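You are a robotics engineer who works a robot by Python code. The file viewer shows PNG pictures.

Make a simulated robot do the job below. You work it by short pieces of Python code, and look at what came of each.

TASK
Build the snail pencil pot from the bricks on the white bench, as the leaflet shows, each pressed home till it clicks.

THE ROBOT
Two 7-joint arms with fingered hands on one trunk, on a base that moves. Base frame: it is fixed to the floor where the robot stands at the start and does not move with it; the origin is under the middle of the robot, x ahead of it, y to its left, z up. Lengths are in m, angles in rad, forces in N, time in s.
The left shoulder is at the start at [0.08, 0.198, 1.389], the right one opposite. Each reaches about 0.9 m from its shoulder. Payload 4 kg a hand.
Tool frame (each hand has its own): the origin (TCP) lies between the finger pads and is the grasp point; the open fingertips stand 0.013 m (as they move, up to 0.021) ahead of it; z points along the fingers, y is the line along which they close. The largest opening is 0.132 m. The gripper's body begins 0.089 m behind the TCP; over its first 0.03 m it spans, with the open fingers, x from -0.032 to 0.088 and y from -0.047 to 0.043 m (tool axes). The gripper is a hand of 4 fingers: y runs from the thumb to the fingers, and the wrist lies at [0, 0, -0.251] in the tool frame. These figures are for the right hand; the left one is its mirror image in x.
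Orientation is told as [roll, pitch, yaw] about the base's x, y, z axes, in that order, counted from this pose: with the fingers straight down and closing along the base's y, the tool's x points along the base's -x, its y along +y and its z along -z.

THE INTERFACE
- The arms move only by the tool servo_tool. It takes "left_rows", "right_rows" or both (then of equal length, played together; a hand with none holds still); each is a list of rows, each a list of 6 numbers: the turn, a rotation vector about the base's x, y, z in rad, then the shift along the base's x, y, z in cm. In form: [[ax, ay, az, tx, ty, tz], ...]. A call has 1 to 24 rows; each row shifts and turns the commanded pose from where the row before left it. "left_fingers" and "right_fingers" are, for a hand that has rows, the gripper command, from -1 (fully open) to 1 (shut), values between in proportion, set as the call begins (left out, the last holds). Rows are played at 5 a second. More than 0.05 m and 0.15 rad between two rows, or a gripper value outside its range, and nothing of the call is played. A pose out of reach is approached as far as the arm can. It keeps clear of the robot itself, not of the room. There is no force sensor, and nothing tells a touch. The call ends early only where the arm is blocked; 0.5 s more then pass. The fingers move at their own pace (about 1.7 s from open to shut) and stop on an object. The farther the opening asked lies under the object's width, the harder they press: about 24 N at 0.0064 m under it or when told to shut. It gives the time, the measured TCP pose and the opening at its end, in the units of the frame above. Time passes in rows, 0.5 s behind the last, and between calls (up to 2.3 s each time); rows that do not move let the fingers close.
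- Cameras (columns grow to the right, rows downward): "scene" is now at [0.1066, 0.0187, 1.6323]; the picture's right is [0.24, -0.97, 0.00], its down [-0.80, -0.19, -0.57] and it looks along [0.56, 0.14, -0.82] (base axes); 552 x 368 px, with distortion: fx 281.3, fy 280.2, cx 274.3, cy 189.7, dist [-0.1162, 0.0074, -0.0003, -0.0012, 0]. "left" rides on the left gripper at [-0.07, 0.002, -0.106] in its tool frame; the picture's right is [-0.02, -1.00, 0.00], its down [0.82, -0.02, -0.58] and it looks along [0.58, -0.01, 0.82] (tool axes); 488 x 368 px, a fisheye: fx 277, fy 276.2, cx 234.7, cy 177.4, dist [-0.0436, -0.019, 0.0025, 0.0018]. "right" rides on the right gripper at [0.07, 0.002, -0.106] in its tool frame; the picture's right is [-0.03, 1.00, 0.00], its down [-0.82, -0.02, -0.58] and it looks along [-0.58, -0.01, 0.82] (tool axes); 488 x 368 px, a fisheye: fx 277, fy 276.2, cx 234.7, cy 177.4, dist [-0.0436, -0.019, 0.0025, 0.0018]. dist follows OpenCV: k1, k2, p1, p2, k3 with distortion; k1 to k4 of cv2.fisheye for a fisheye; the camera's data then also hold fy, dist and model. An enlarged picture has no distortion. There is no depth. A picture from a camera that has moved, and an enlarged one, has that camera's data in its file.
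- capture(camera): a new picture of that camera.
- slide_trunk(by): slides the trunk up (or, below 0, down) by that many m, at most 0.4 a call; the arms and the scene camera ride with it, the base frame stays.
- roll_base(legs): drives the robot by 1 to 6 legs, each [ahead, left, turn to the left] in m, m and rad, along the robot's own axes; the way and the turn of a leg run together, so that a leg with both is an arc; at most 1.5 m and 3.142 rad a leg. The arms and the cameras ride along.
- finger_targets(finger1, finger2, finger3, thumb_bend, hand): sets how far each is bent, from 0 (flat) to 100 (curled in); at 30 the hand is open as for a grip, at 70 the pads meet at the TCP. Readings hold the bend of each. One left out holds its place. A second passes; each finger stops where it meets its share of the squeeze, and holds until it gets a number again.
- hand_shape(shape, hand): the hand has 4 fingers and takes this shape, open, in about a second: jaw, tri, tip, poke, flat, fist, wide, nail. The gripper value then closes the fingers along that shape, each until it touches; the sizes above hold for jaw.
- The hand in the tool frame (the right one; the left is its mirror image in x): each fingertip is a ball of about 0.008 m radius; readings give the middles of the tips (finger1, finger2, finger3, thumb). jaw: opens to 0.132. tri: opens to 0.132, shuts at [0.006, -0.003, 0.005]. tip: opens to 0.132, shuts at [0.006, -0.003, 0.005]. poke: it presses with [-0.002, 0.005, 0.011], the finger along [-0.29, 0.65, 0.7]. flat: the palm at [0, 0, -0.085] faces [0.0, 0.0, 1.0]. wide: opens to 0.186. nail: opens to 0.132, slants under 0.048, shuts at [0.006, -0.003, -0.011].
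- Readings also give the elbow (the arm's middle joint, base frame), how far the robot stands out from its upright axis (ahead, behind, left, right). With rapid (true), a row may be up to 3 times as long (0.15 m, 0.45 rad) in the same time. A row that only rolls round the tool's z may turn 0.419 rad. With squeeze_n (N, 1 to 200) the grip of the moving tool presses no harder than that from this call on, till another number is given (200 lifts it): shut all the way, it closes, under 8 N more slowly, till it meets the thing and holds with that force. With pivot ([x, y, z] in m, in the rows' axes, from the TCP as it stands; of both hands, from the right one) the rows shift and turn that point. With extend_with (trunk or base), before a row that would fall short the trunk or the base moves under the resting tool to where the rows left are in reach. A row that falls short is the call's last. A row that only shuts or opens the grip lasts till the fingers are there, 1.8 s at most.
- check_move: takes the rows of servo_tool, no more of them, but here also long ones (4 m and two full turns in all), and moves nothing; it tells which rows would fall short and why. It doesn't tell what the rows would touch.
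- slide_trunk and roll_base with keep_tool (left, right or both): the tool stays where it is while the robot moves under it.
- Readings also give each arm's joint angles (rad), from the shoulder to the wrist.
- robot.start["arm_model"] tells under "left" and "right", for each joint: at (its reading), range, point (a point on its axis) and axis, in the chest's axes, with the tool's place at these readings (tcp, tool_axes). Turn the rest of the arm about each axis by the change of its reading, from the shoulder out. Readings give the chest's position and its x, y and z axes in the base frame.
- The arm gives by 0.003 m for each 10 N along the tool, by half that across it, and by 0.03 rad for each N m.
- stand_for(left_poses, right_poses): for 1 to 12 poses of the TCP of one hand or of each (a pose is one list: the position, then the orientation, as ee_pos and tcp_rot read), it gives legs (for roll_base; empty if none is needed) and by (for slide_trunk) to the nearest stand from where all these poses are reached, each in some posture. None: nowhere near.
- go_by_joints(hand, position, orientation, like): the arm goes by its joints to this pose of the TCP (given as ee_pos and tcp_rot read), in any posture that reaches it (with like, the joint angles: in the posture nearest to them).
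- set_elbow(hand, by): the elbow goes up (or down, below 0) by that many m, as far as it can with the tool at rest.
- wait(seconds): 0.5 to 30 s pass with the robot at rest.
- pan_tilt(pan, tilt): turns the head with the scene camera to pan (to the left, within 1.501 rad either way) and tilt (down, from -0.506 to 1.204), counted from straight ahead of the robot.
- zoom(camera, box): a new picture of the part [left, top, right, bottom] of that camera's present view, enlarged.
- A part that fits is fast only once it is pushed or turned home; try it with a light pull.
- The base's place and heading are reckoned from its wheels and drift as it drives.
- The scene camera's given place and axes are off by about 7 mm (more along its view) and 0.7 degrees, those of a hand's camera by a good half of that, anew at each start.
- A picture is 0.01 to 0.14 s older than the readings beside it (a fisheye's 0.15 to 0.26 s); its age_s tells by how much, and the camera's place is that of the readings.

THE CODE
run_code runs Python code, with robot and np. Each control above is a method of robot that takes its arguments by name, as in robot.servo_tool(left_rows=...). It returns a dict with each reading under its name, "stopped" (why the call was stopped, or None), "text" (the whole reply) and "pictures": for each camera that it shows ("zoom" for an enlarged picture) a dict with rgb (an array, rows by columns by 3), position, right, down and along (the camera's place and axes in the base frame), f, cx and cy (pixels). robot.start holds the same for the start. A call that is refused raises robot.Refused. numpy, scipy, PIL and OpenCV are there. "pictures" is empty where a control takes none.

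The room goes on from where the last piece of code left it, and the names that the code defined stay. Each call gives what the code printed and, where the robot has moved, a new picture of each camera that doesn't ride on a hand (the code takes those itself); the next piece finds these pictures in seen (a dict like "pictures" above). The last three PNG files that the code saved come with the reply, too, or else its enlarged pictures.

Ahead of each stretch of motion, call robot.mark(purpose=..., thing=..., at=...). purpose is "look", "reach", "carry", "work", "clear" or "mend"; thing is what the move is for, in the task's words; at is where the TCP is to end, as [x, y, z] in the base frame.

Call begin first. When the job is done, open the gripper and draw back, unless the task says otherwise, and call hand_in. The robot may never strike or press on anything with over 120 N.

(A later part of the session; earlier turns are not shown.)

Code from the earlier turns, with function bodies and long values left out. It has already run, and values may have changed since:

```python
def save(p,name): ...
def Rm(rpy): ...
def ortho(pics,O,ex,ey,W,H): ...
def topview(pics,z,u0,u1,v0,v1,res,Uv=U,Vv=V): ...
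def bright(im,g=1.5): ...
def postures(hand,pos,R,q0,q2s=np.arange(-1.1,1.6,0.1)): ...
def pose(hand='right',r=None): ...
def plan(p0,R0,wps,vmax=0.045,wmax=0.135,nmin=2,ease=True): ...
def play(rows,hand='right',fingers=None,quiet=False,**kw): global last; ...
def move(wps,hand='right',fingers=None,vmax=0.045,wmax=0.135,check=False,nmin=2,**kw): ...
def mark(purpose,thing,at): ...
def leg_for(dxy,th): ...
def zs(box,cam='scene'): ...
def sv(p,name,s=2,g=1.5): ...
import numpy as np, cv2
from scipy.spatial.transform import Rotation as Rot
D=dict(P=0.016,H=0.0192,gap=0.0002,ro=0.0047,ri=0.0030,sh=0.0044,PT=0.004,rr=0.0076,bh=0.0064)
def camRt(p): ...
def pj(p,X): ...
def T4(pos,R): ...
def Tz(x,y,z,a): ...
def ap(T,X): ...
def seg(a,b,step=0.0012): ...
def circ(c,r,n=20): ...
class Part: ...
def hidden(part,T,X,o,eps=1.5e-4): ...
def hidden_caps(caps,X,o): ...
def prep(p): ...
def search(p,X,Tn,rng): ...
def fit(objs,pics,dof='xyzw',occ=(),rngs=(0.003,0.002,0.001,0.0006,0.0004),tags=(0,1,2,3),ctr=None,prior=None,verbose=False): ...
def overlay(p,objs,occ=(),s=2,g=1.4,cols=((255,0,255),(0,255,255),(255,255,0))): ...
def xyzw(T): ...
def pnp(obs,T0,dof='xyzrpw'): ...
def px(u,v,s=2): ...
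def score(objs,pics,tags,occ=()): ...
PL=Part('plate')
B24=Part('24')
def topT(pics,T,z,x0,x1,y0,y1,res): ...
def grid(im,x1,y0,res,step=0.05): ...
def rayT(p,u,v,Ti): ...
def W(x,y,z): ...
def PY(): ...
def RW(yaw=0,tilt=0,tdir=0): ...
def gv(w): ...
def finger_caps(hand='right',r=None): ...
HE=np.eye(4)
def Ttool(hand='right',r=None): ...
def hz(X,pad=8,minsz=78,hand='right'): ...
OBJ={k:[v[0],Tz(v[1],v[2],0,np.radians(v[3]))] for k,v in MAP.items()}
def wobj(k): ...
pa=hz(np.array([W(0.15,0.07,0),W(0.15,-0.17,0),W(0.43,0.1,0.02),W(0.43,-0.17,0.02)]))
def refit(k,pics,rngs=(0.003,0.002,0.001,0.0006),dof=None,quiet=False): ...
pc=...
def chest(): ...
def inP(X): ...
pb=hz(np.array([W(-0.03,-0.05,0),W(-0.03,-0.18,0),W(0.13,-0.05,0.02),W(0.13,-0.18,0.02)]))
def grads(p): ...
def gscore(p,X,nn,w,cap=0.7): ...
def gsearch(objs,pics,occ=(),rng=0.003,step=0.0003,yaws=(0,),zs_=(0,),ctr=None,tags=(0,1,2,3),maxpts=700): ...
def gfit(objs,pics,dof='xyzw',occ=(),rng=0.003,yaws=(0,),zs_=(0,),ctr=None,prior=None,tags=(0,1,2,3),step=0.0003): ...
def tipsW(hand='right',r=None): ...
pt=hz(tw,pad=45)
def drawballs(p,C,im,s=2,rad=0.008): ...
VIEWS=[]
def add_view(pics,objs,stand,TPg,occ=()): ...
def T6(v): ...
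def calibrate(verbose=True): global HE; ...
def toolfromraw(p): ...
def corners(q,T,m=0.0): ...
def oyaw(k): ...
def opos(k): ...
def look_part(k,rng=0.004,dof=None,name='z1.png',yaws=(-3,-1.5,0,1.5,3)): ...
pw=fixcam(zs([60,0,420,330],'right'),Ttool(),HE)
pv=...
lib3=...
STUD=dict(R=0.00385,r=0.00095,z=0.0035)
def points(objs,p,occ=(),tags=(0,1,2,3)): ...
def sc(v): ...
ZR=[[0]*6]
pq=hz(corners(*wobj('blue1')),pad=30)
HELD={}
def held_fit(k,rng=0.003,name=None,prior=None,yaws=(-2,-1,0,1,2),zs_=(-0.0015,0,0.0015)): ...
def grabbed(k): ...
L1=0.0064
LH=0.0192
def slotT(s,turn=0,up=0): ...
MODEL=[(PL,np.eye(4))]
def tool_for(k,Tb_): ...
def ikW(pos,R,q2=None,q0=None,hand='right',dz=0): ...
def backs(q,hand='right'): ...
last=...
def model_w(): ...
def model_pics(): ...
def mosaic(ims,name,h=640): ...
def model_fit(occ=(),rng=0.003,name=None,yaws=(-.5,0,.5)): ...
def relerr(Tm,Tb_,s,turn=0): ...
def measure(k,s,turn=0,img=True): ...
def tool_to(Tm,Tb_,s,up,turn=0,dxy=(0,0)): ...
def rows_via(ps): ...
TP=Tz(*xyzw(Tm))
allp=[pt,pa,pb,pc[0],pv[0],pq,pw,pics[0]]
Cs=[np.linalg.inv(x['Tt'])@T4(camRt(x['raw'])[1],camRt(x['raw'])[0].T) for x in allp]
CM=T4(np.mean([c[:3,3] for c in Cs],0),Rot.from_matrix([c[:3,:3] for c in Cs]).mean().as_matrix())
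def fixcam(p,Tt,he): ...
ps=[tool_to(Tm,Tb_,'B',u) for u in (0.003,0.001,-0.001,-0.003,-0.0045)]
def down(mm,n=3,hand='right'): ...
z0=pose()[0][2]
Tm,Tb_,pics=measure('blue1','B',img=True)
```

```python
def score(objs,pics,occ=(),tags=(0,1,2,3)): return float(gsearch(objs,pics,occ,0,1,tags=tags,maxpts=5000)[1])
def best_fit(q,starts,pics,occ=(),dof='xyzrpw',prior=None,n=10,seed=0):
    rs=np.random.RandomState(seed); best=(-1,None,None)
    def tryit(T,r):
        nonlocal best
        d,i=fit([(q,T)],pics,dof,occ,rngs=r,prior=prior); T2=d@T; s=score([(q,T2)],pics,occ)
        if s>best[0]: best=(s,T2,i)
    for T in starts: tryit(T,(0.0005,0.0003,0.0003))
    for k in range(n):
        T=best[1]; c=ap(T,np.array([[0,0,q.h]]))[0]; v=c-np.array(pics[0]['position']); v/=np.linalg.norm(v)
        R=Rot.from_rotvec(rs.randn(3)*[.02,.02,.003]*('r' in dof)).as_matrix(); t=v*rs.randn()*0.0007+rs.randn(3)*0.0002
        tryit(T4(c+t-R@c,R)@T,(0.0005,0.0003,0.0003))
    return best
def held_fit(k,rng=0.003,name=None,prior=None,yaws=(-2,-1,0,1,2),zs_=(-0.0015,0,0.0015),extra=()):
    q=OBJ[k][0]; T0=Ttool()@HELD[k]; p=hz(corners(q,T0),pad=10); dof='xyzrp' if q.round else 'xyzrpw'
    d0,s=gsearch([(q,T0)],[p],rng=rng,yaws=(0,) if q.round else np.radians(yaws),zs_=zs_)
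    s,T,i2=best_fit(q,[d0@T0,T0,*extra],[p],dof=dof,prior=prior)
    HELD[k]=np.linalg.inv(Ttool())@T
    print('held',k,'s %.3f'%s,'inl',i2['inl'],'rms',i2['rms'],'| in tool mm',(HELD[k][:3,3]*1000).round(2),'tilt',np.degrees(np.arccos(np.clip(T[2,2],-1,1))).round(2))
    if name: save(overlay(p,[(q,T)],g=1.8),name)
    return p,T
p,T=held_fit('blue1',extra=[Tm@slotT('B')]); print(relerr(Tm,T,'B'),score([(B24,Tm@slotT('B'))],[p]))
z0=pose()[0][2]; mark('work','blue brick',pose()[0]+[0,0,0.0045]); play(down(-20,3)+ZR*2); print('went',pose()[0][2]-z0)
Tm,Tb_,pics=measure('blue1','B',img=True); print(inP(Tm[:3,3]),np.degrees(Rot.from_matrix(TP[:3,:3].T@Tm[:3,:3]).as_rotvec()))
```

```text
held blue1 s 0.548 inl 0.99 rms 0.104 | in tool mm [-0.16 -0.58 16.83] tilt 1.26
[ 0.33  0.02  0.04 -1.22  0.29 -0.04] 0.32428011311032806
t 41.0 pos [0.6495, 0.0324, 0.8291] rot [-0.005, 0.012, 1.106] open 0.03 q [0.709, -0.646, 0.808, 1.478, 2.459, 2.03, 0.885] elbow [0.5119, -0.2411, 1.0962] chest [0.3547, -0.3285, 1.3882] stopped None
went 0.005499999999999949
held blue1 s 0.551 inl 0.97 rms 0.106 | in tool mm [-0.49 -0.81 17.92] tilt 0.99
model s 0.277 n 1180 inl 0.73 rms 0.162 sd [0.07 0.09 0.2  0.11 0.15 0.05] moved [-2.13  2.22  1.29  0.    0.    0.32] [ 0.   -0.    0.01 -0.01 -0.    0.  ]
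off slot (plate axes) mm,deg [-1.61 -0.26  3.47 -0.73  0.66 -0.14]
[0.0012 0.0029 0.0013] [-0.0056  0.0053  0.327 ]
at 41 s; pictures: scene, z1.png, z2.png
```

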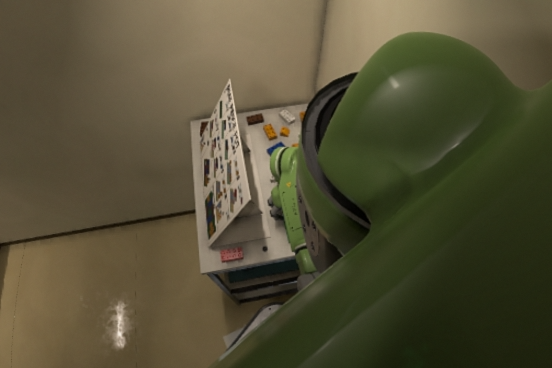

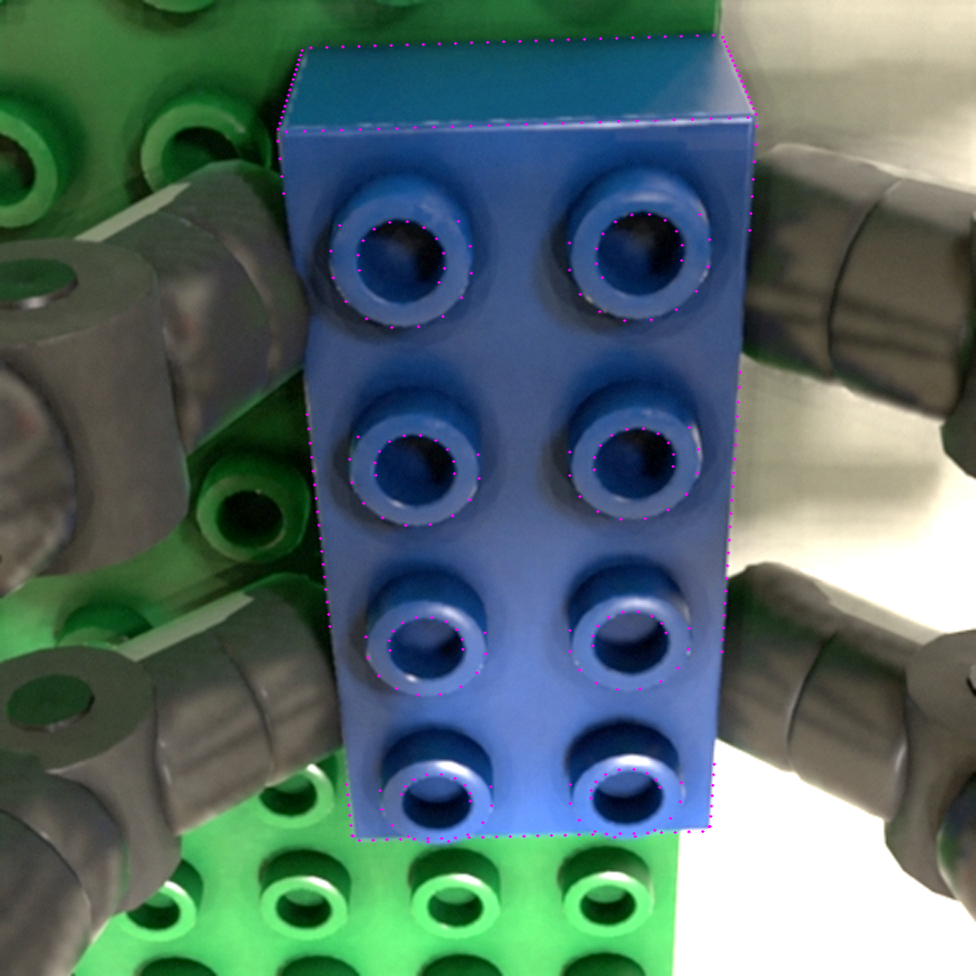

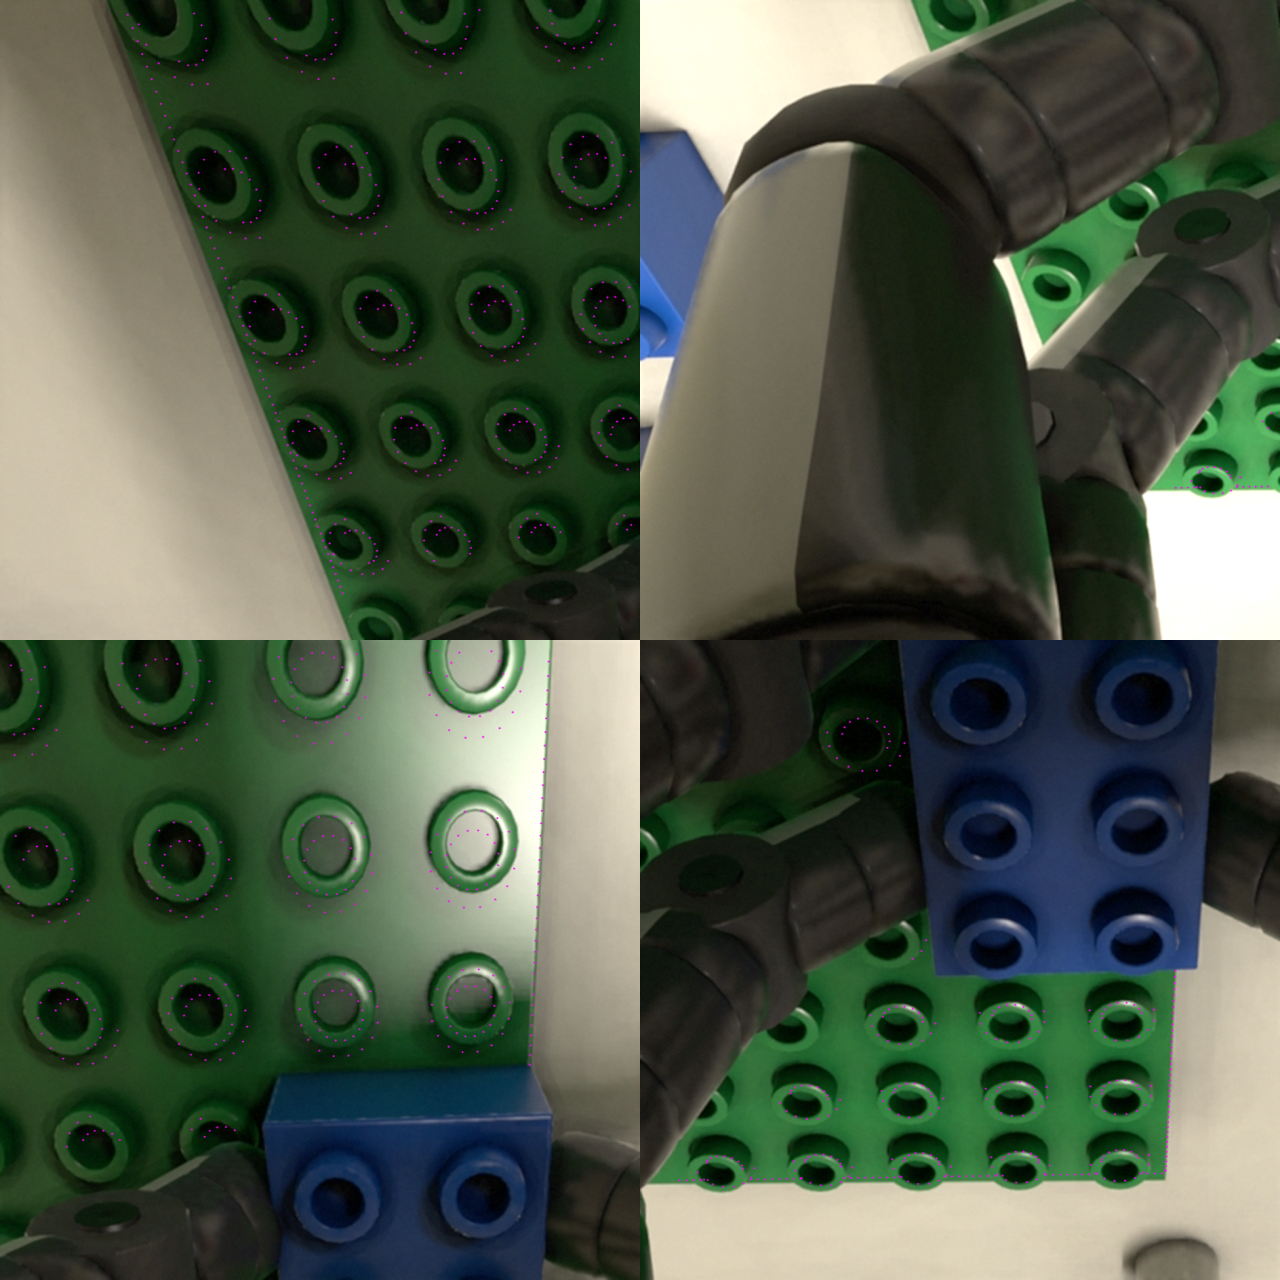

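```python
def model_fit_from(T0,pics,occ,rng=0.002,free=True):
    c=pose()[0]*[1,1,0]+[0,0,T0[2,3]]; mw=[(q,T0@T) for q,T in MODEL]
    dT,info=gfit(mw,pics,'xyzw',occ=occ,rng=rng,yaws=np.radians([-.5,0,.5]),zs_=(-.001,0,.001),ctr=c,step=0.0004); T1=dT@T0
    for _ in range(3):
        d2,i2=fit([(q,T1@T) for q,T in MODEL],pics,'xyzrpw',occ,rngs=(0.001,0.0005,0.0003),ctr=c); T1=d2@T1
    print('score',score([(q,T1@T) for q,T in MODEL],pics,occ),i2); return T1
T1=model_fit_from(Tb_@np.linalg.inv(slotT('B')),pics,[(B24,Tb_)])
print('rel',relerr(T1,Tb_,'B'),'plate',inP(T1[:3,3]),np.degrees(Rot.from_matrix(TP[:3,:3].T@T1[:3,:3]).as_rotvec()))
mosaic([overlay(p,[(q,T1@T) for q,T in MODEL],[(B24,Tb_)],g=1.6) for p in pics],'z2.png')
```

```text
score 0.5210216273118631 {'n': 1136, 'inl': 0.89, 'rms': 0.13, 'd': array([ 0.  ,  0.  ,  0.01,  0.01,  0.02, -0.  ]), 'sd': array([0.06, 0.05, 0.19, 0.12, 0.19, 0.04])}
rel [ 0.36 -0.01 -0.3  -1.27  0.17 -0.04] plate [-0.0008  0.0027  0.0048] [0.5306 0.4956 0.2189]
at 41 s; pictures: z2.png
```

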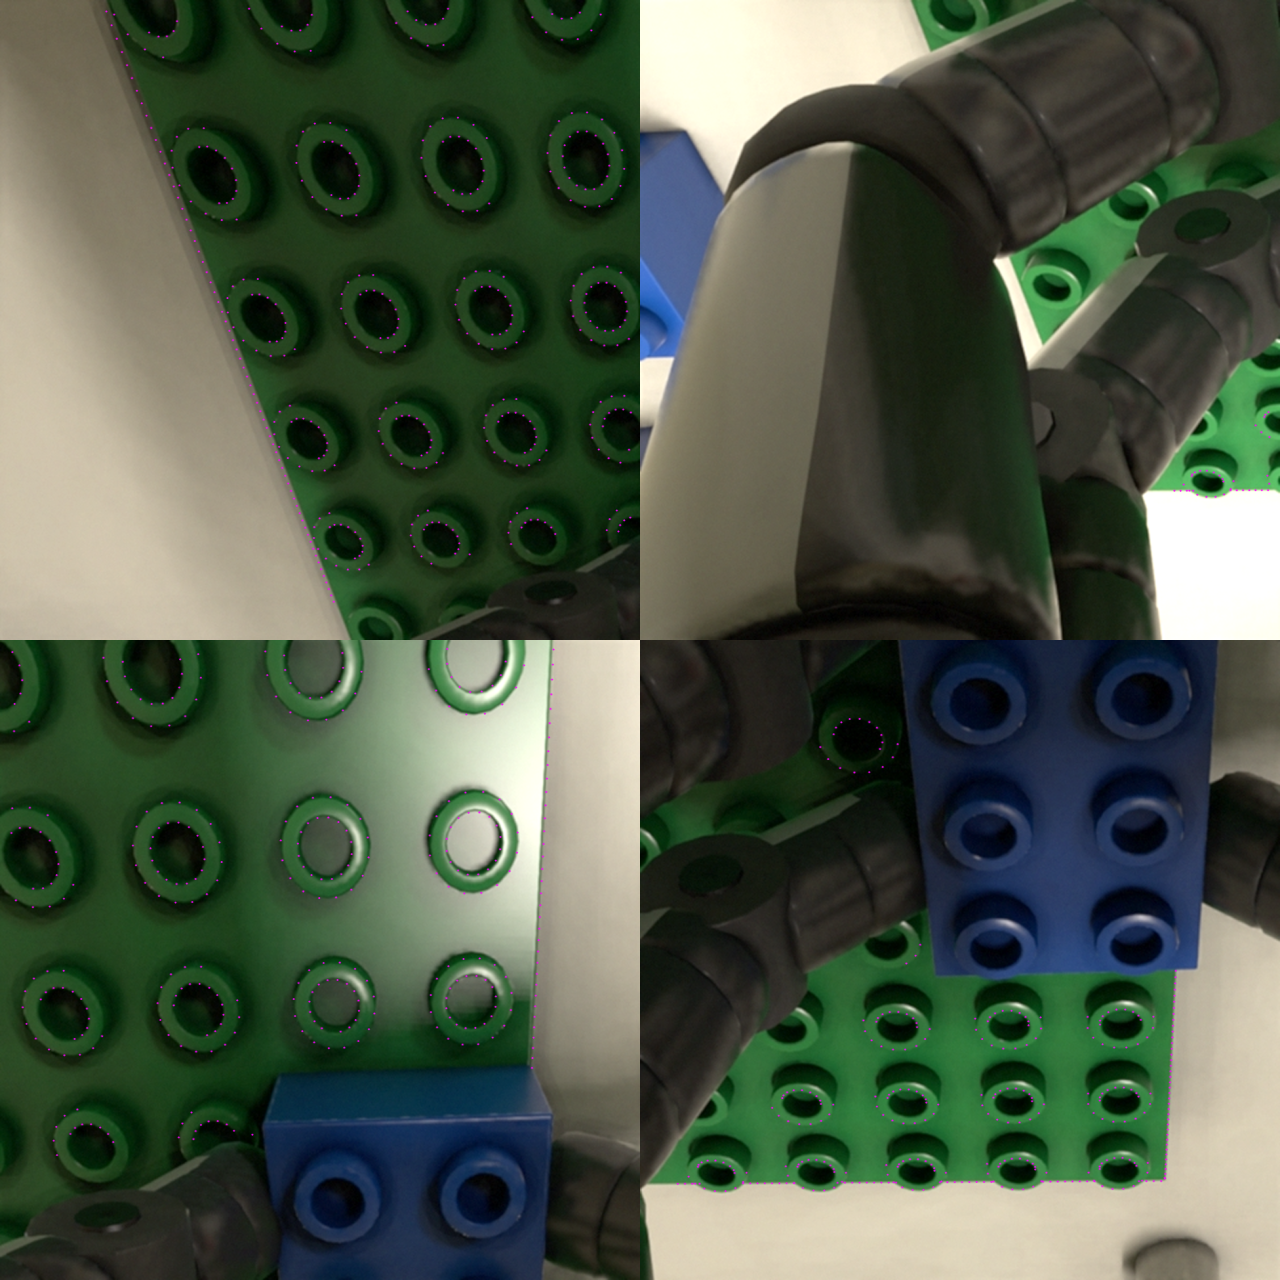

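```python
TB=TP.copy()
def W(x,y,z): return ap(TB,np.array([[x,y,z]],float))[0]
def PY(): return np.arctan2(TB[1,0],TB[0,0])
def inP(X): return ap(np.linalg.inv(TB),np.atleast_2d(X))[0]
def wobj(k): return (OBJ[k][0],TB@OBJ[k][1])
def look_part(k,rng=0.004,dof=None,name='z1.png',yaws=(-3,-1.5,0,1.5,3),zs_=(0,)):
    q,T=wobj(k); p=hz(corners(q,T),pad=14); dof=dof or ('xy' if q.round else 'xyw')
    occ=[wobj(j) for j in OBJ if j!=k and np.linalg.norm(OBJ[j][1][:3,3]-OBJ[k][1][:3,3])<0.1]
    dT,info=gfit([(q,T)],[p],dof,occ,rng=rng,yaws=(0,) if q.round else np.radians(yaws),zs_=zs_)
    OBJ[k][1]=np.linalg.inv(TB)@dT@T; print(k,'s',info['s'],'inl',info['inl'],'moved',info['d'],(xyzw(OBJ[k][1])*[1,1,1,57.3]).round(4))
    d2,i2=fit([wobj(k)],[p],'xyz' if q.round else 'xyzrpw',occ,rngs=(0.0006,0.0004,0.0003)); print('  free',i2['d'])
    if name: save(overlay(p,[wobj(k)],occ,g=1.7),name)
    return p
def placed(k,s,turn=0): MODEL.append((OBJ[k][0],slotT(s,turn))); del OBJ[k]; HELD.clear()
Tnew=TB@Tz(0.036,-0.008,0,0); M=Tnew@np.linalg.inv(T1); Tt=M@Ttool()
mark('carry','green plate',Tt[:3,3])
move([(Tt[:3,3]+[0,0,0.004]-0.15*(Tt[:3,3]-pose()[0])*[1,1,0],Tt[:3,:3]),(Tt[:3,3]-[0,0,0.0005],Tt[:3,:3])],vmax=0.016)
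mark('clear','blue brick',Tt[:3,3]+[0,0,0.05])
play(ZR,fingers=gv(0.046)); placed('blue1','B'); TP=Tnew.copy()
Tm,pics=model_fit(name='z2.png'); TP=Tz(*xyzw(Tm)); print(xyzw(np.linalg.inv(TB)@TP))
p=hz(corners(B24,Tm@slotT('B')),pad=10); s,T,i=best_fit(B24,[Tm@slotT('B')],[p]); print(s,relerr(Tm,T,'B')); save(overlay(p,[(B24,Tm@slotT('B'))],g=1.8),'z1.png')
```

```text
t 42.7 pos [0.6751, 0.062, 0.8238] rot [-0.015, 0.004, 1.109] open 0.03 q [0.733, -0.515, 0.784, 1.37, 2.457, 2.012, 0.867] elbow [0.5293, -0.2087, 1.0906] chest [0.3548, -0.3284, 1.3883] stopped None
t 44.2 pos [0.6764, 0.0609, 0.8211] rot [-0.017, 0.006, 1.109] open 0.0432 q [0.733, -0.513, 0.78, 1.367, 2.459, 2.007, 0.873] elbow [0.5271, -0.2092, 1.091] chest [0.3551, -0.3281, 1.3882] stopped None
model s 0.356 n 1527 inl 0.79 rms 0.152 sd [0.06 0.07 0.16 0.1  0.13 0.05] moved [ 1.3   0.18 -0.95  0.    0.    0.34] [-0.02  0.03  0.06 -0.05  0.01 -0.02]
[ 0.0369 -0.0091 -0.0009  0.0055]
0.5780899509512841 [ 0.49 -0.18 -0.27 -1.42  0.11 -0.03]
at 44 s; pictures: scene, z2.png, z1.png
```

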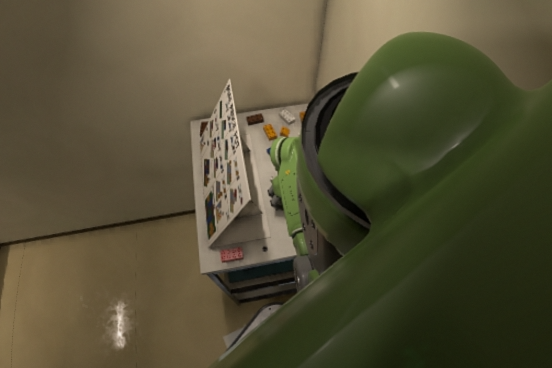

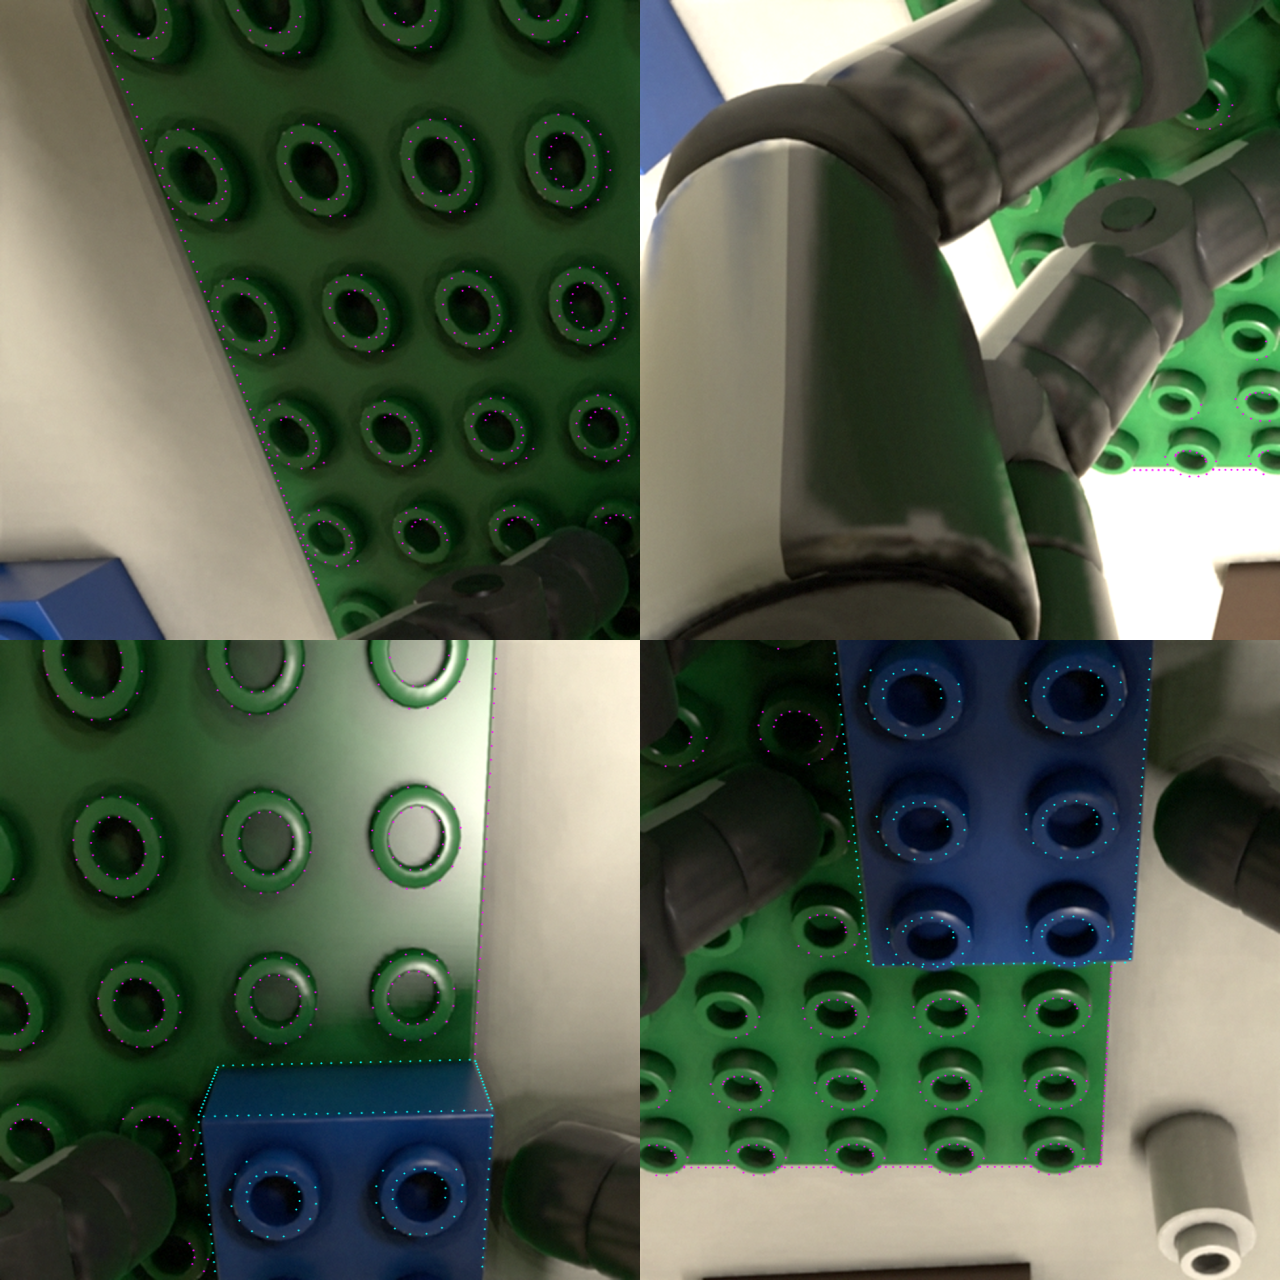

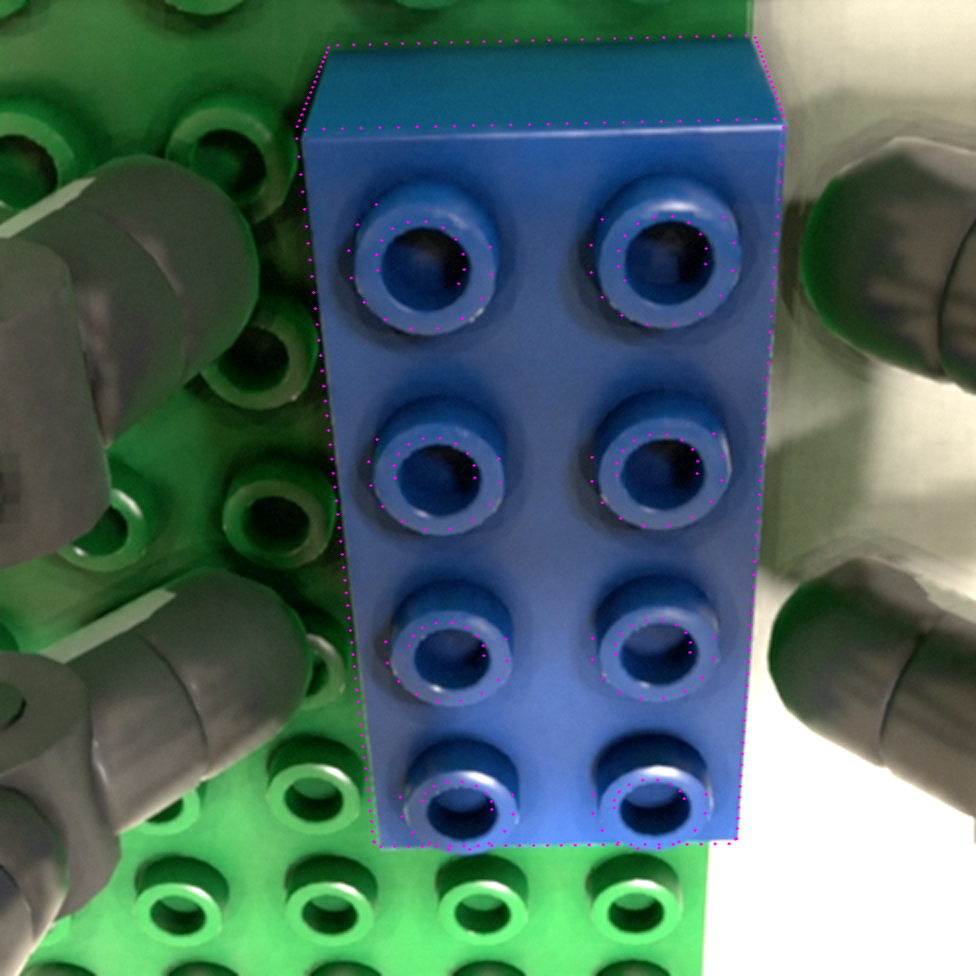

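```python
pics=model_pics(); Tb1=T
s,Tpl,i=best_fit(PL,[Tm],pics,occ=[(B24,Tb1)],n=4); print(s,i,relerr(Tpl,Tb1,'B'),np.degrees(Rot.from_matrix(TB[:3,:3].T@Tpl[:3,:3]).as_rotvec()))
for tags in [(0,3),(1,2)]:
    d,i=fit([(B24,Tb1)],[p],'xyzrpw',rngs=(0.0004,0.0003,0.0003),tags=tags); print(tags,relerr(Tpl,d@Tb1,'B'),i['sd'])
pz=hz(ap(Tb1,np.array([[-0.032,0.016,0],[-0.032,-0.016,0],[-0.04,0,0],[-0.02,0,0.02]])),pad=8)
save(overlay(pz,[(PL,Tpl),(B24,Tb1)],g=2.2),'z1.png'); sv(pz,'z2.png',2,2.2)
# calibration again, with the fixed mount
for v in VIEWS: pass
res=calibrate(); print(xyzw(res[1]),xyzw(TB))
```

```text
0.5060465529595857 {'n': 1147, 'inl': 0.89, 'rms': 0.136, 'd': array([ 0.06, -0.06, -0.01, -0.13, -0.02, -0.  ]), 'sd': array([0.07, 0.05, 0.13, 0.12, 0.26, 0.05])} [ 0.5  -0.11 -0.21 -1.34 -0.   -0.03] [-0.0948  0.1623  0.3136]
(0, 3) [ 0.59 -0.05 -0.39 -1.1  -0.07  0.02] [0.23 0.26 0.34 0.56 0.78 0.19]
(1, 2) [ 0.1  -0.02  0.49 -1.24  0.15  0.06] [0.7  0.93 1.03 1.15 1.43 0.36]
HE mm/deg [-2.53 -2.4  -0.84] [ 0.1  -0.26 -0.09] sd [0.58 0.41 0.95 0.08 0.06 0.16]
view noise [[ 0.   0.  -0.3  0.9 -0.1  0. ]
 [-0.8 -0.4 -0.1 -0.1 -0.6  0.9]
 [ 0.5  0.  -0.4 -1.2  0.7 -0.6]
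 [ 0.3  0.4  0.8  0.5 -0.3 -0.7]]
[0.6794 0.0185 0.799  1.1082] [0.6817 0.0174 0.8    1.1117]
at 44 s; pictures: z1.png, z2.png
```

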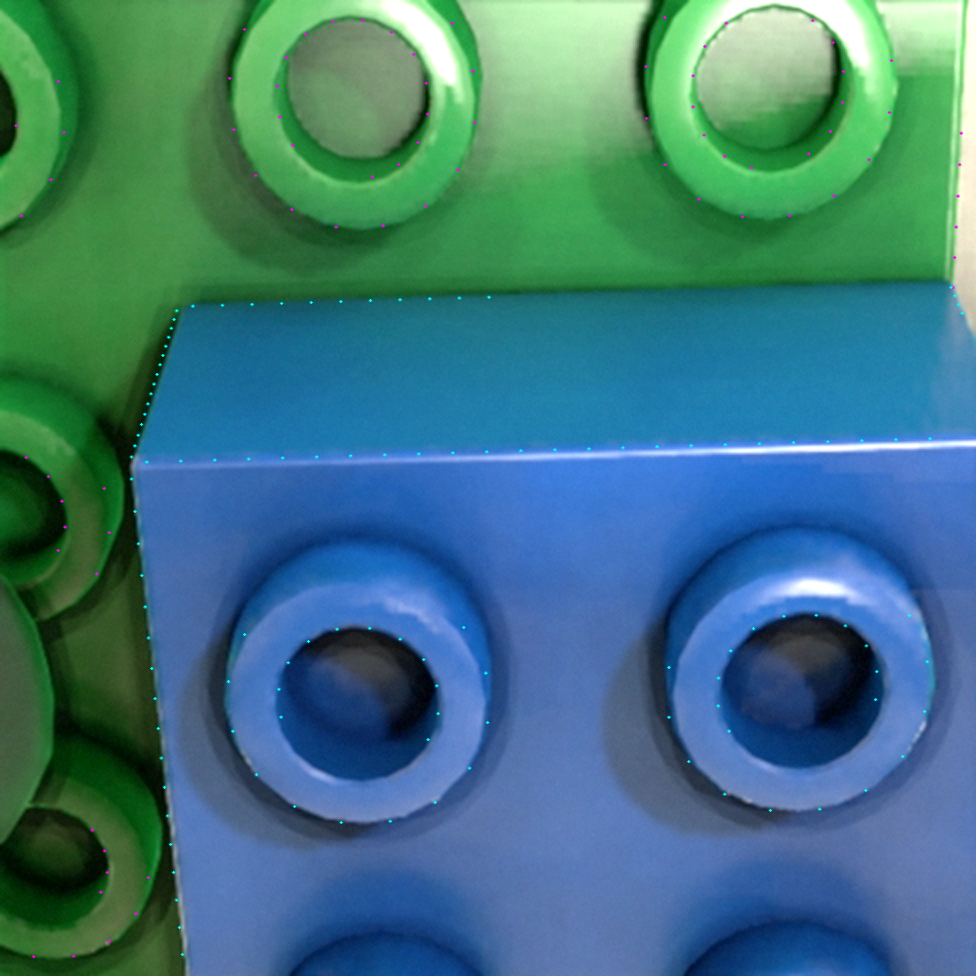

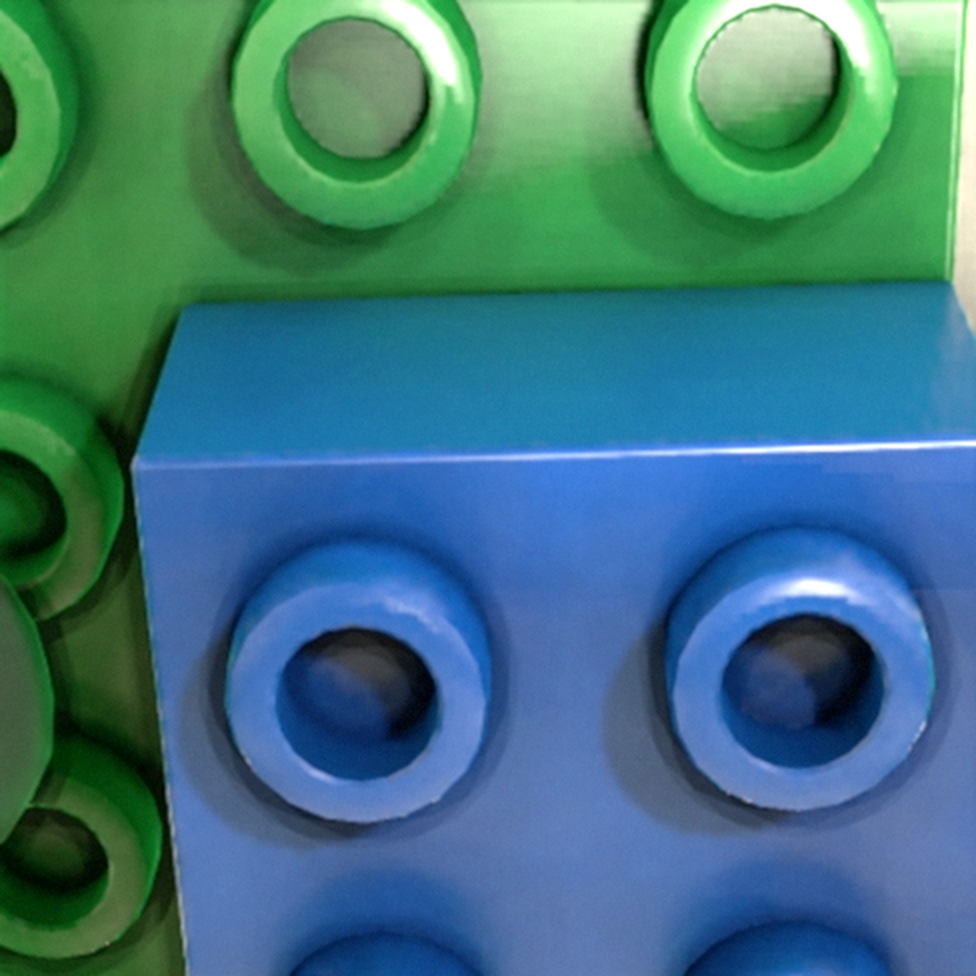

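```python
lib4=lib3.replace("STUD=dict(R=0.00385,r=0.00095,z=0.0035)","STUD=dict(ro=0.0047,ri=0.00295,z=0.0044)")
i0=lib4.index("        c,t=circ([0,0,0],STUD['R']"); i1=lib4.index("        Xs.append")
lib4=lib4[:i0]+'''        c,t=circ([0,0,0],1.0,28 if q.round else 18); ns=len(q.studs)
        C=np.repeat(q.studs*[1,1,0]+[0,0,q.h+STUD['z']],len(c),0); rad=np.tile(c,(ns,1)); t=np.tile(t,(ns,1))
        v=ol-C; v/=np.linalg.norm(v,axis=1,keepdims=True); f=(v*rad).sum(1)
        m=f<0.03; X.append((C+rad*STUD['ro'])[m]);Tn.append(t[m]);tag.append([1]*m.sum())
        m=f>-0.25; X.append((C+rad*STUD['ri'])[m]);Tn.append(t[m]);tag.append([2]*m.sum())
'''+lib4[i1:]
open('lib4.py','w').write(lib4); exec(lib4)
hi=[hz(ap(Tb1,np.array([[x,y,0.02]])),pad=1) for x in (-0.022,0.002,0.026) for y in (0,)]
for x in hi: x.pop('caps')
def evalp(gap,z,ro,ri,H=0.0192):
    STUD.update(ro=ro,ri=ri,z=z); q=Part('24',{**D,'gap':gap,'H':H}); T=Tb1
    for _ in range(2): d,i=fit([(q,T)],hi+[p],'xyzrpw',rngs=(0.0003,0.00025)); T=d@T
    return score([(q,T)],hi+[p]),i['rms'],T
def signed(q,T,pics_):
    out={}
    for pp in pics_:
        X,Tn,tag=points([(q,T)],pp); f,n,g,sc=search(pp,X,Tn,0.0003); e=((f-pj(pp,X))*n).sum(1)/sc
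        out.setdefault('X',[]).append((pp,X,f,n,sc,g,tag))
    return out['X']
# joint least squares on pose and sizes
par=np.array([0.0003,0.0044,0.0047,0.00295,0.0192]); T=Tb1
for it in range(4):
    STUD.update(z=par[1],ro=par[2],ri=par[3]); q=Part('24',{**D,'gap':par[0],'H':par[4]}); obs=signed(q,T,hi+[p]); Ti=np.linalg.inv(T); rowsJ=[];es=[];ws=[]
    for pp,X,f,n,sc,g,tag in obs:
        L=ap(Ti,X); st=np.isin(tag,(1,2)); cen=np.c_[(np.floor(L[:,0]/0.016)+.5)*0.016,(np.floor(L[:,1]/0.016)+.5)*0.016]; rad=np.c_[L[:,:2]-cen,0*L[:,0]]; rad/=np.linalg.norm(rad,axis=1,keepdims=True)
        dg=np.c_[-0.5*np.sign(L[:,0])*(np.abs(L[:,0])>q.a-1e-6),-0.5*np.sign(L[:,1])*(np.abs(L[:,1])>q.b-1e-6),0*L[:,0]]*(~st)[:,None]
        dl=[np.tile(e,(len(L),1)) for e in np.eye(3)]+[np.cross(e,L) for e in np.eye(3)]+[dg,np.outer(st,[0,0,1]),rad*(tag==1)[:,None],rad*(tag==2)[:,None],np.outer(L[:,2]>0.019,[0,0,1])]
        rowsJ.append(np.stack([((pj(pp,ap(T,L+d*1e-5))-pj(pp,X))*n).sum(1)/sc/1e-5 for d in dl],1)); e=((f-pj(pp,X))*n).sum(1)/sc; es.append(e); ws.append(np.clip((g-.04)/.25,0,1)/(1+(e/0.00012)**2))
    J=np.vstack(rowsJ);e=np.concatenate(es);w=np.concatenate(ws); A=J.T@(J*w[:,None]); A[10,10]+=1e4
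    x=np.linalg.solve(A,J.T@(w*e)); T=T@T6(x[:6]); par=par+x[6:]; print((par*1000).round(2),'rms',np.sqrt((w*e*e).sum()/w.sum())*1000,(np.sqrt(np.diag(np.linalg.inv(A)))[6:]*0.1).round(3))
STUD.update(z=par[1],ro=par[2],ri=par[3]); q=Part('24',{**D,'gap':par[0]}); PL2=Part('plate',{**D,'gap':par[0]})
s,Tpl,i=best_fit(PL2,[Tpl],pics,occ=[(q,T)],n=4); print(s,i,relerr(Tpl,T,'B'))
save(overlay(hi[0],[(q,T)],g=2),'z1.png')
```

```text
[ 0.35  4.26  4.71  2.94 19.2 ] rms 0.10730037389585113 [0.039 0.05  0.019 0.014 0.001]
[ 0.43  4.12  4.71  2.93 19.2 ] rms 0.10189006254459797 [0.036 0.048 0.018 0.013 0.001]
[ 0.48  4.01  4.7   2.92 19.2 ] rms 0.09639003095164184 [0.034 0.045 0.017 0.012 0.001]
[ 0.52  3.93  4.69  2.92 19.2 ] rms 0.09171901301470242 [0.033 0.044 0.017 0.012 0.001]
0.5598098063305353 {'n': 1128, 'inl': 0.98, 'rms': 0.108, 'd': array([-0.34, -0.16,  0.06,  0.18,  0.1 , -0.07]), 'sd': array([0.06, 0.04, 0.11, 0.08, 0.15, 0.04])} [ 0.02 -0.15  0.51 -1.81  0.2  -0.04]
at 44 s; pictures: z1.png
```

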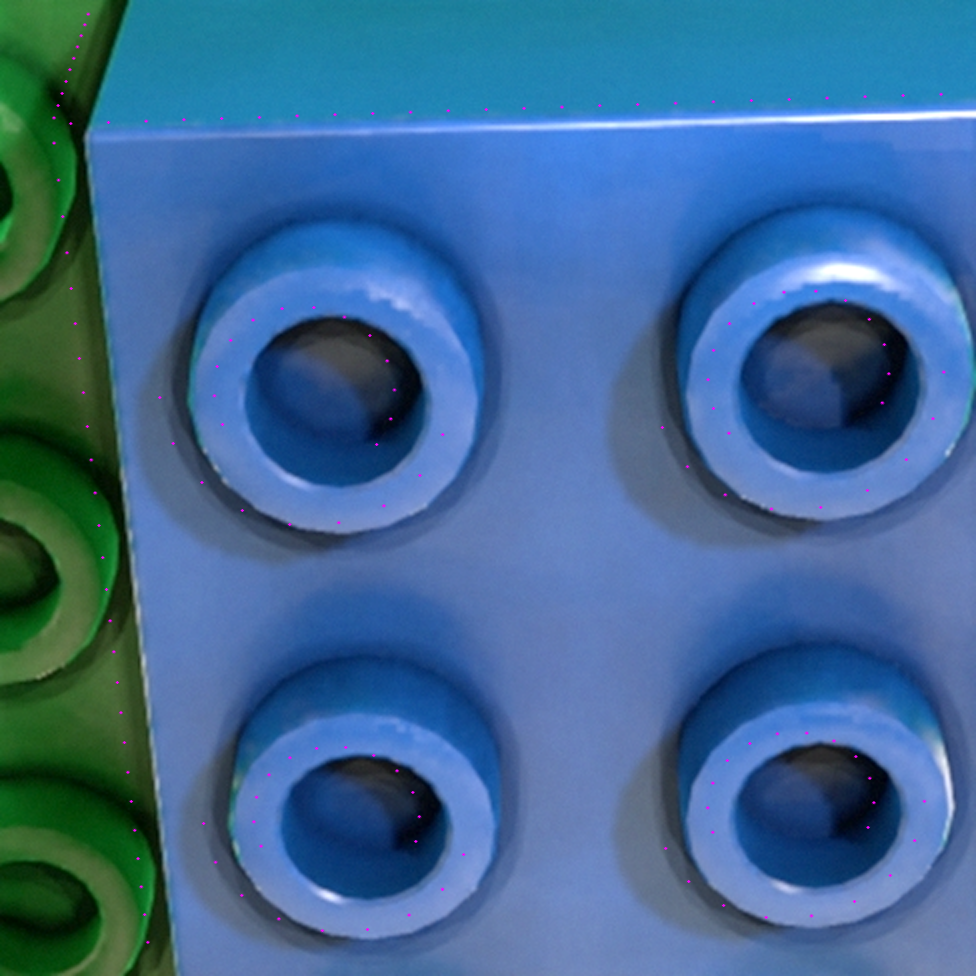

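```python
def refix(ps): return [fixcam(x,x['Tt'],HE) for x in ps]
Mfix=(Ttool()@HE@CM)@np.linalg.inv(T4(p['position'],camRt(p)[0].T))
Tb1=Mfix@Tb1; Tpl=Mfix@Tm; p=refix([p])[0]; pics=refix(pics)
par=np.array([0.0003,0.0044,0.0047,0.00295,0.0192]); T=Tb1
for it in range(8):
    STUD.update(z=par[1],ro=par[2],ri=par[3]); q=Part('24',{**D,'gap':par[0],'H':par[4]}); obs=signed(q,T,hi+[p]); Ti=np.linalg.inv(T); rowsJ=[];es=[];ws=[]
    for pp,X,f,n,sc,g,tag in obs:
        L=ap(Ti,X); st=np.isin(tag,(1,2)); cen=np.c_[(np.floor(L[:,0]/0.016)+.5)*0.016,(np.floor(L[:,1]/0.016)+.5)*0.016]; rad=np.c_[L[:,:2]-cen,0*L[:,0]]; rad/=np.linalg.norm(rad,axis=1,keepdims=True)
        dg=np.c_[-0.5*np.sign(L[:,0])*(np.abs(L[:,0])>q.a-1e-6),-0.5*np.sign(L[:,1])*(np.abs(L[:,1])>q.b-1e-6),0*L[:,0]]*(~st)[:,None]
        dl=[np.tile(e,(len(L),1)) for e in np.eye(3)]+[np.cross(e,L) for e in np.eye(3)]+[dg,np.outer(st,[0,0,1]),rad*(tag==1)[:,None],rad*(tag==2)[:,None],np.outer(L[:,2]>0.019,[0,0,1])]
        rowsJ.append(np.stack([((pj(pp,ap(T,L+d*1e-5))-pj(pp,X))*n).sum(1)/sc/1e-5 for d in dl],1)); e=((f-pj(pp,X))*n).sum(1)/sc; es.append(e); ws.append(np.clip((g-.04)/.25,0,1)/(1+(e/0.00012)**2))
    J=np.vstack(rowsJ);e=np.concatenate(es);w=np.concatenate(ws); A=J.T@(J*w[:,None]); A[10,10]+=1e4
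    x=np.linalg.solve(A,J.T@(w*e)); T=T@T6(x[:6]); par=par+x[6:]; print((par*1000).round(2),'rms',np.sqrt((w*e*e).sum()/w.sum())*1000)
STUD.update(z=par[1],ro=par[2],ri=par[3]); q=Part('24',{**D,'gap':par[0]}); PL2=Part('plate',{**D,'gap':par[0]})
s,Tpl,i=best_fit(PL2,[Tpl],pics,occ=[(q,T)],n=4); print(s,i,relerr(Tpl,T,'B'))
save(overlay(hi[0],[(q,T)],g=2),'z1.png')
```

```text
[ 0.46  3.99  4.68  2.93 19.2 ] rms 0.09980897965520431
[ 0.52  3.92  4.65  2.93 19.2 ] rms 0.055793474409514
[ 0.53  3.92  4.64  2.92 19.2 ] rms 0.0495360921212262
[ 0.53  3.91  4.64  2.92 19.2 ] rms 0.04910350573657176
[ 0.53  3.91  4.64  2.92 19.2 ] rms 0.049096318796310164
[ 0.53  3.91  4.64  2.92 19.2 ] rms 0.049106910335896335
[ 0.53  3.91  4.64  2.92 19.2 ] rms 0.049114863811262705
[ 0.53  3.91  4.64  2.92 19.2 ] rms 0.049117693574715335
0.558126635733314 {'n': 1150, 'inl': 0.99, 'rms': 0.108, 'd': array([-0.06, -0.02, -0.08,  0.06,  0.27,  0.04]), 'sd': array([0.06, 0.04, 0.11, 0.09, 0.19, 0.04])} [-0.03 -0.13  0.46 -1.66  0.33 -0.02]
at 44 s; pictures: z1.png
```

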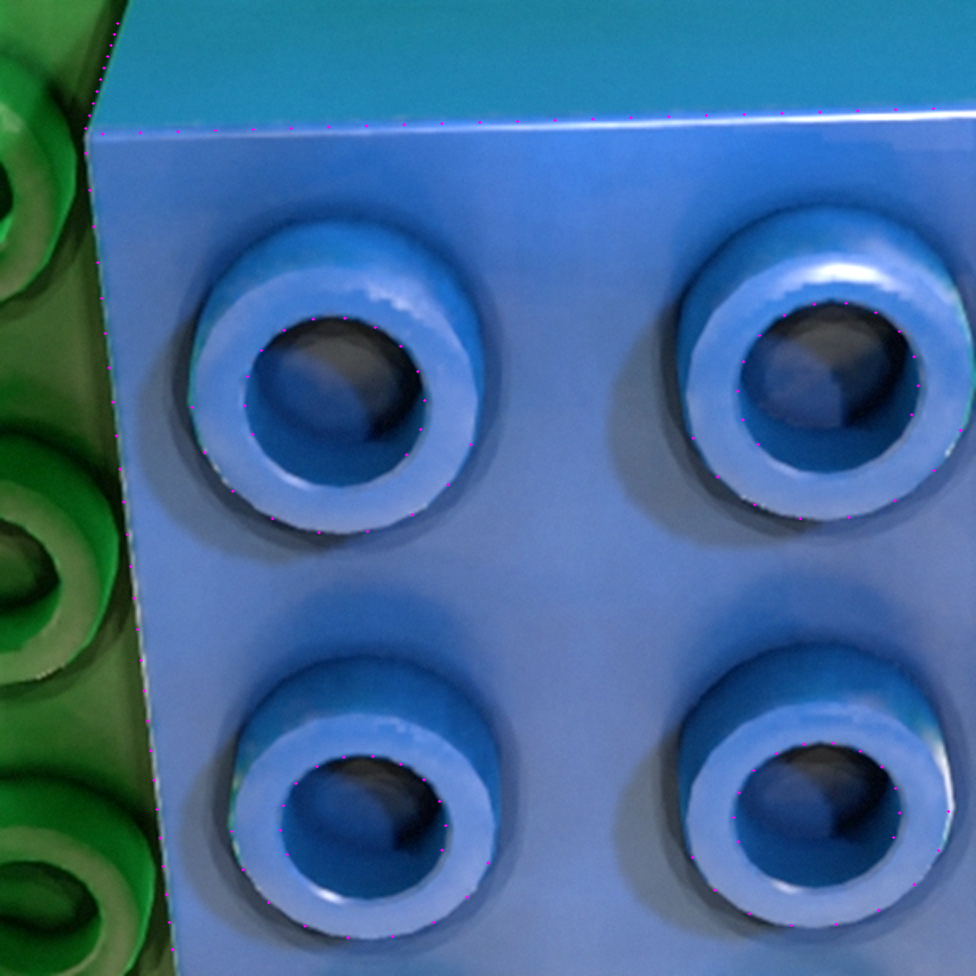

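```python
D.update(gap=0.0005,sh=0.0039,ro=0.00464,ri=0.00292); STUD.update(z=0.00391,ro=0.00464,ri=0.00292)
PL=Part('plate');B24=Part('24');B22=Part('22');SL=Part('slope');RND=Part('round');DOT=Part('dot')
NEW={'plate':PL,'24':B24,'22':B22,'slope':SL,'round':RND,'dot':DOT}
for k in OBJ: OBJ[k][0]=NEW[OBJ[k][0].kind]
MODEL[:]=[(PL,np.eye(4)),(B24,np.linalg.inv(Tpl)@T)]
TP=Tz(*xyzw(Tpl)); print(xyzw(TP),xyzw(TB)); TB[2,3]=TP[2,3]
def P_(x,y,z): return ap(TP,np.array([[x,y,z]],float))[0]
def RP(yaw=0,tilt=0,tdir=0):
    a_=np.arctan2(TP[1,0],TP[0,0]); ax=np.array([np.sin(a_+tdir),-np.cos(a_+tdir),0]); return Rot.from_rotvec(ax*tilt).as_matrix()@Rm([0,0,a_+yaw])
top=L1+LH+0.0039+0.013
mark('work','blue brick',P_(0,0.031,top))
move([(P_(0,0.031,top+0.007),RP(0))],vmax=0.016)
play(ZR,fingers=gv(0.002)); print(last['right_fingertips'])
z0=pose()[0][2]; d=z0-P_(0,0,top)[2]; play(down(d*1000+14,5)+ZR); print('asked',d+0.014,'went',z0-pose()[0][2],last['right_fingertips'])
```

```text
[0.7055 0.0471 0.7991 1.1145] [0.6817 0.0174 0.8    1.1117]
t 45.3 pos [0.678, 0.0605, 0.8488] rot [0.002, -0.004, 1.109] open 0.0451 q [0.75, -0.555, 0.846, 1.412, 2.428, 2.098, 0.805] elbow [0.5276, -0.2077, 1.0955] chest [0.3547, -0.3283, 1.3883] stopped None
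t 47.4 pos [0.6781, 0.0605, 0.8487] rot [0.002, -0.002, 1.109] open 0.0001 q [0.752, -0.555, 0.846, 1.412, 2.428, 2.1, 0.803] elbow [0.5262, -0.2058, 1.094] chest [0.355, -0.3281, 1.3883] stopped None
[[0.0177, 0.0059, 0.0057], [-0.0184, 0.0035, 0.0059], [-0.018, -0.0052, 0.0057], [0.0178, -0.0039, 0.004]]
t 48.8 pos [0.6788, 0.0607, 0.8417] rot [-0.002, -0.018, 1.105] open 0.0001 q [0.752, -0.531, 0.815, 1.4, 2.449, 2.056, 0.827] elbow [0.5269, -0.2065, 1.0925] chest [0.3535, -0.3321, 1.3887] stopped None
asked 0.021132392578834466 went 0.007000000000000006 [[0.0178, 0.0051, 0.0048], [-0.0178, 0.0047, 0.0056], [-0.0185, -0.0036, 0.0038], [0.0193, -0.0035, 0.0025]]
at 49 s; pictures: scene
```

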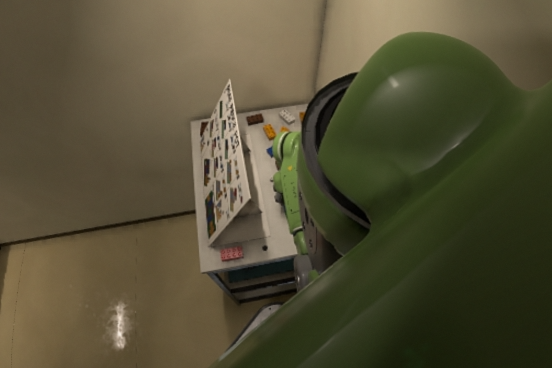

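```python
mark('clear','blue brick',pose()[0]+[0,0,0.012])
play(down(-26,2)); play(ZR,fingers=gv(0.08))
def check_seat(idx,s,turn=0,name='z1.png'):
    q,Tn=MODEL[idx]; others=[m for j,m in enumerate(MODEL) if j!=idx]
    pics=model_pics(); c=pose()[0]*[1,1,0]+[0,0,TP[2,3]]
    dT,info=gfit([(a_,TP@b_) for a_,b_ in others],pics,'xyzw',occ=[(q,TP@Tn)],rng=0.003,yaws=np.radians([-.5,0,.5]),zs_=(-.0015,0,.0015),ctr=c,step=0.0004); T1=dT@TP
    for _ in range(2):
        d2,i2=fit([(a_,T1@b_) for a_,b_ in others],pics,'xyzrpw',[(q,T1@Tn)],rngs=(0.0006,0.0003),ctr=c); T1=d2@T1
    p=hz(corners(q,T1@Tn),pad=8); occ=[(a_,T1@b_) for a_,b_ in others]
    sc_,T,i=best_fit(q,[T1@slotT(s,turn),T1@Tn,T1@slotT(s,turn,0.001),T1@slotT(s,turn,0.002)],[p],occ=occ,dof='xyzrp' if q.round else 'xyzrpw',n=6)
    print('seat',s,relerr(T1,T,s,turn),'| score %.3f'%sc_,'nominal %.3f'%score([(q,T1@slotT(s,turn))],[p],occ),'inl',i['inl'],'rms',i['rms'],'| model',info['s'],i2['inl'],i2['rms'],np.degrees(Rot.from_matrix(TP[:3,:3].T@T1[:3,:3]).as_rotvec()).round(2))
    if name: save(overlay(p,[(q,T)],occ,g=1.8),name)
    return T1,T,pics
T1,T,pics=check_seat(1,'B')
```

```text
t 49.7 pos [0.6761, 0.06, 0.8545] rot [-0.001, -0.003, 1.109] open 0.0001 q [0.752, -0.56, 0.857, 1.424, 2.414, 2.124, 0.787] elbow [0.5266, -0.206, 1.0937] chest [0.355, -0.3276, 1.3873] stopped None
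t 50.6 pos [0.6763, 0.06, 0.8543] rot [0.001, -0.001, 1.109] open 0.0783 q [0.754, -0.56, 0.857, 1.422, 2.414, 2.124, 0.787] elbow [0.5266, -0.206, 1.0937] chest [0.3553, -0.3274, 1.3875] stopped None
seat B [-0.96  0.32  0.52  0.27  0.46  1.82] | score 0.545 nominal 0.248 inl 1.0 rms 0.081 | model 0.251 0.53 0.164 [-0.36 -0.07  0.75]
at 51 s; pictures: scene, z1.png
```

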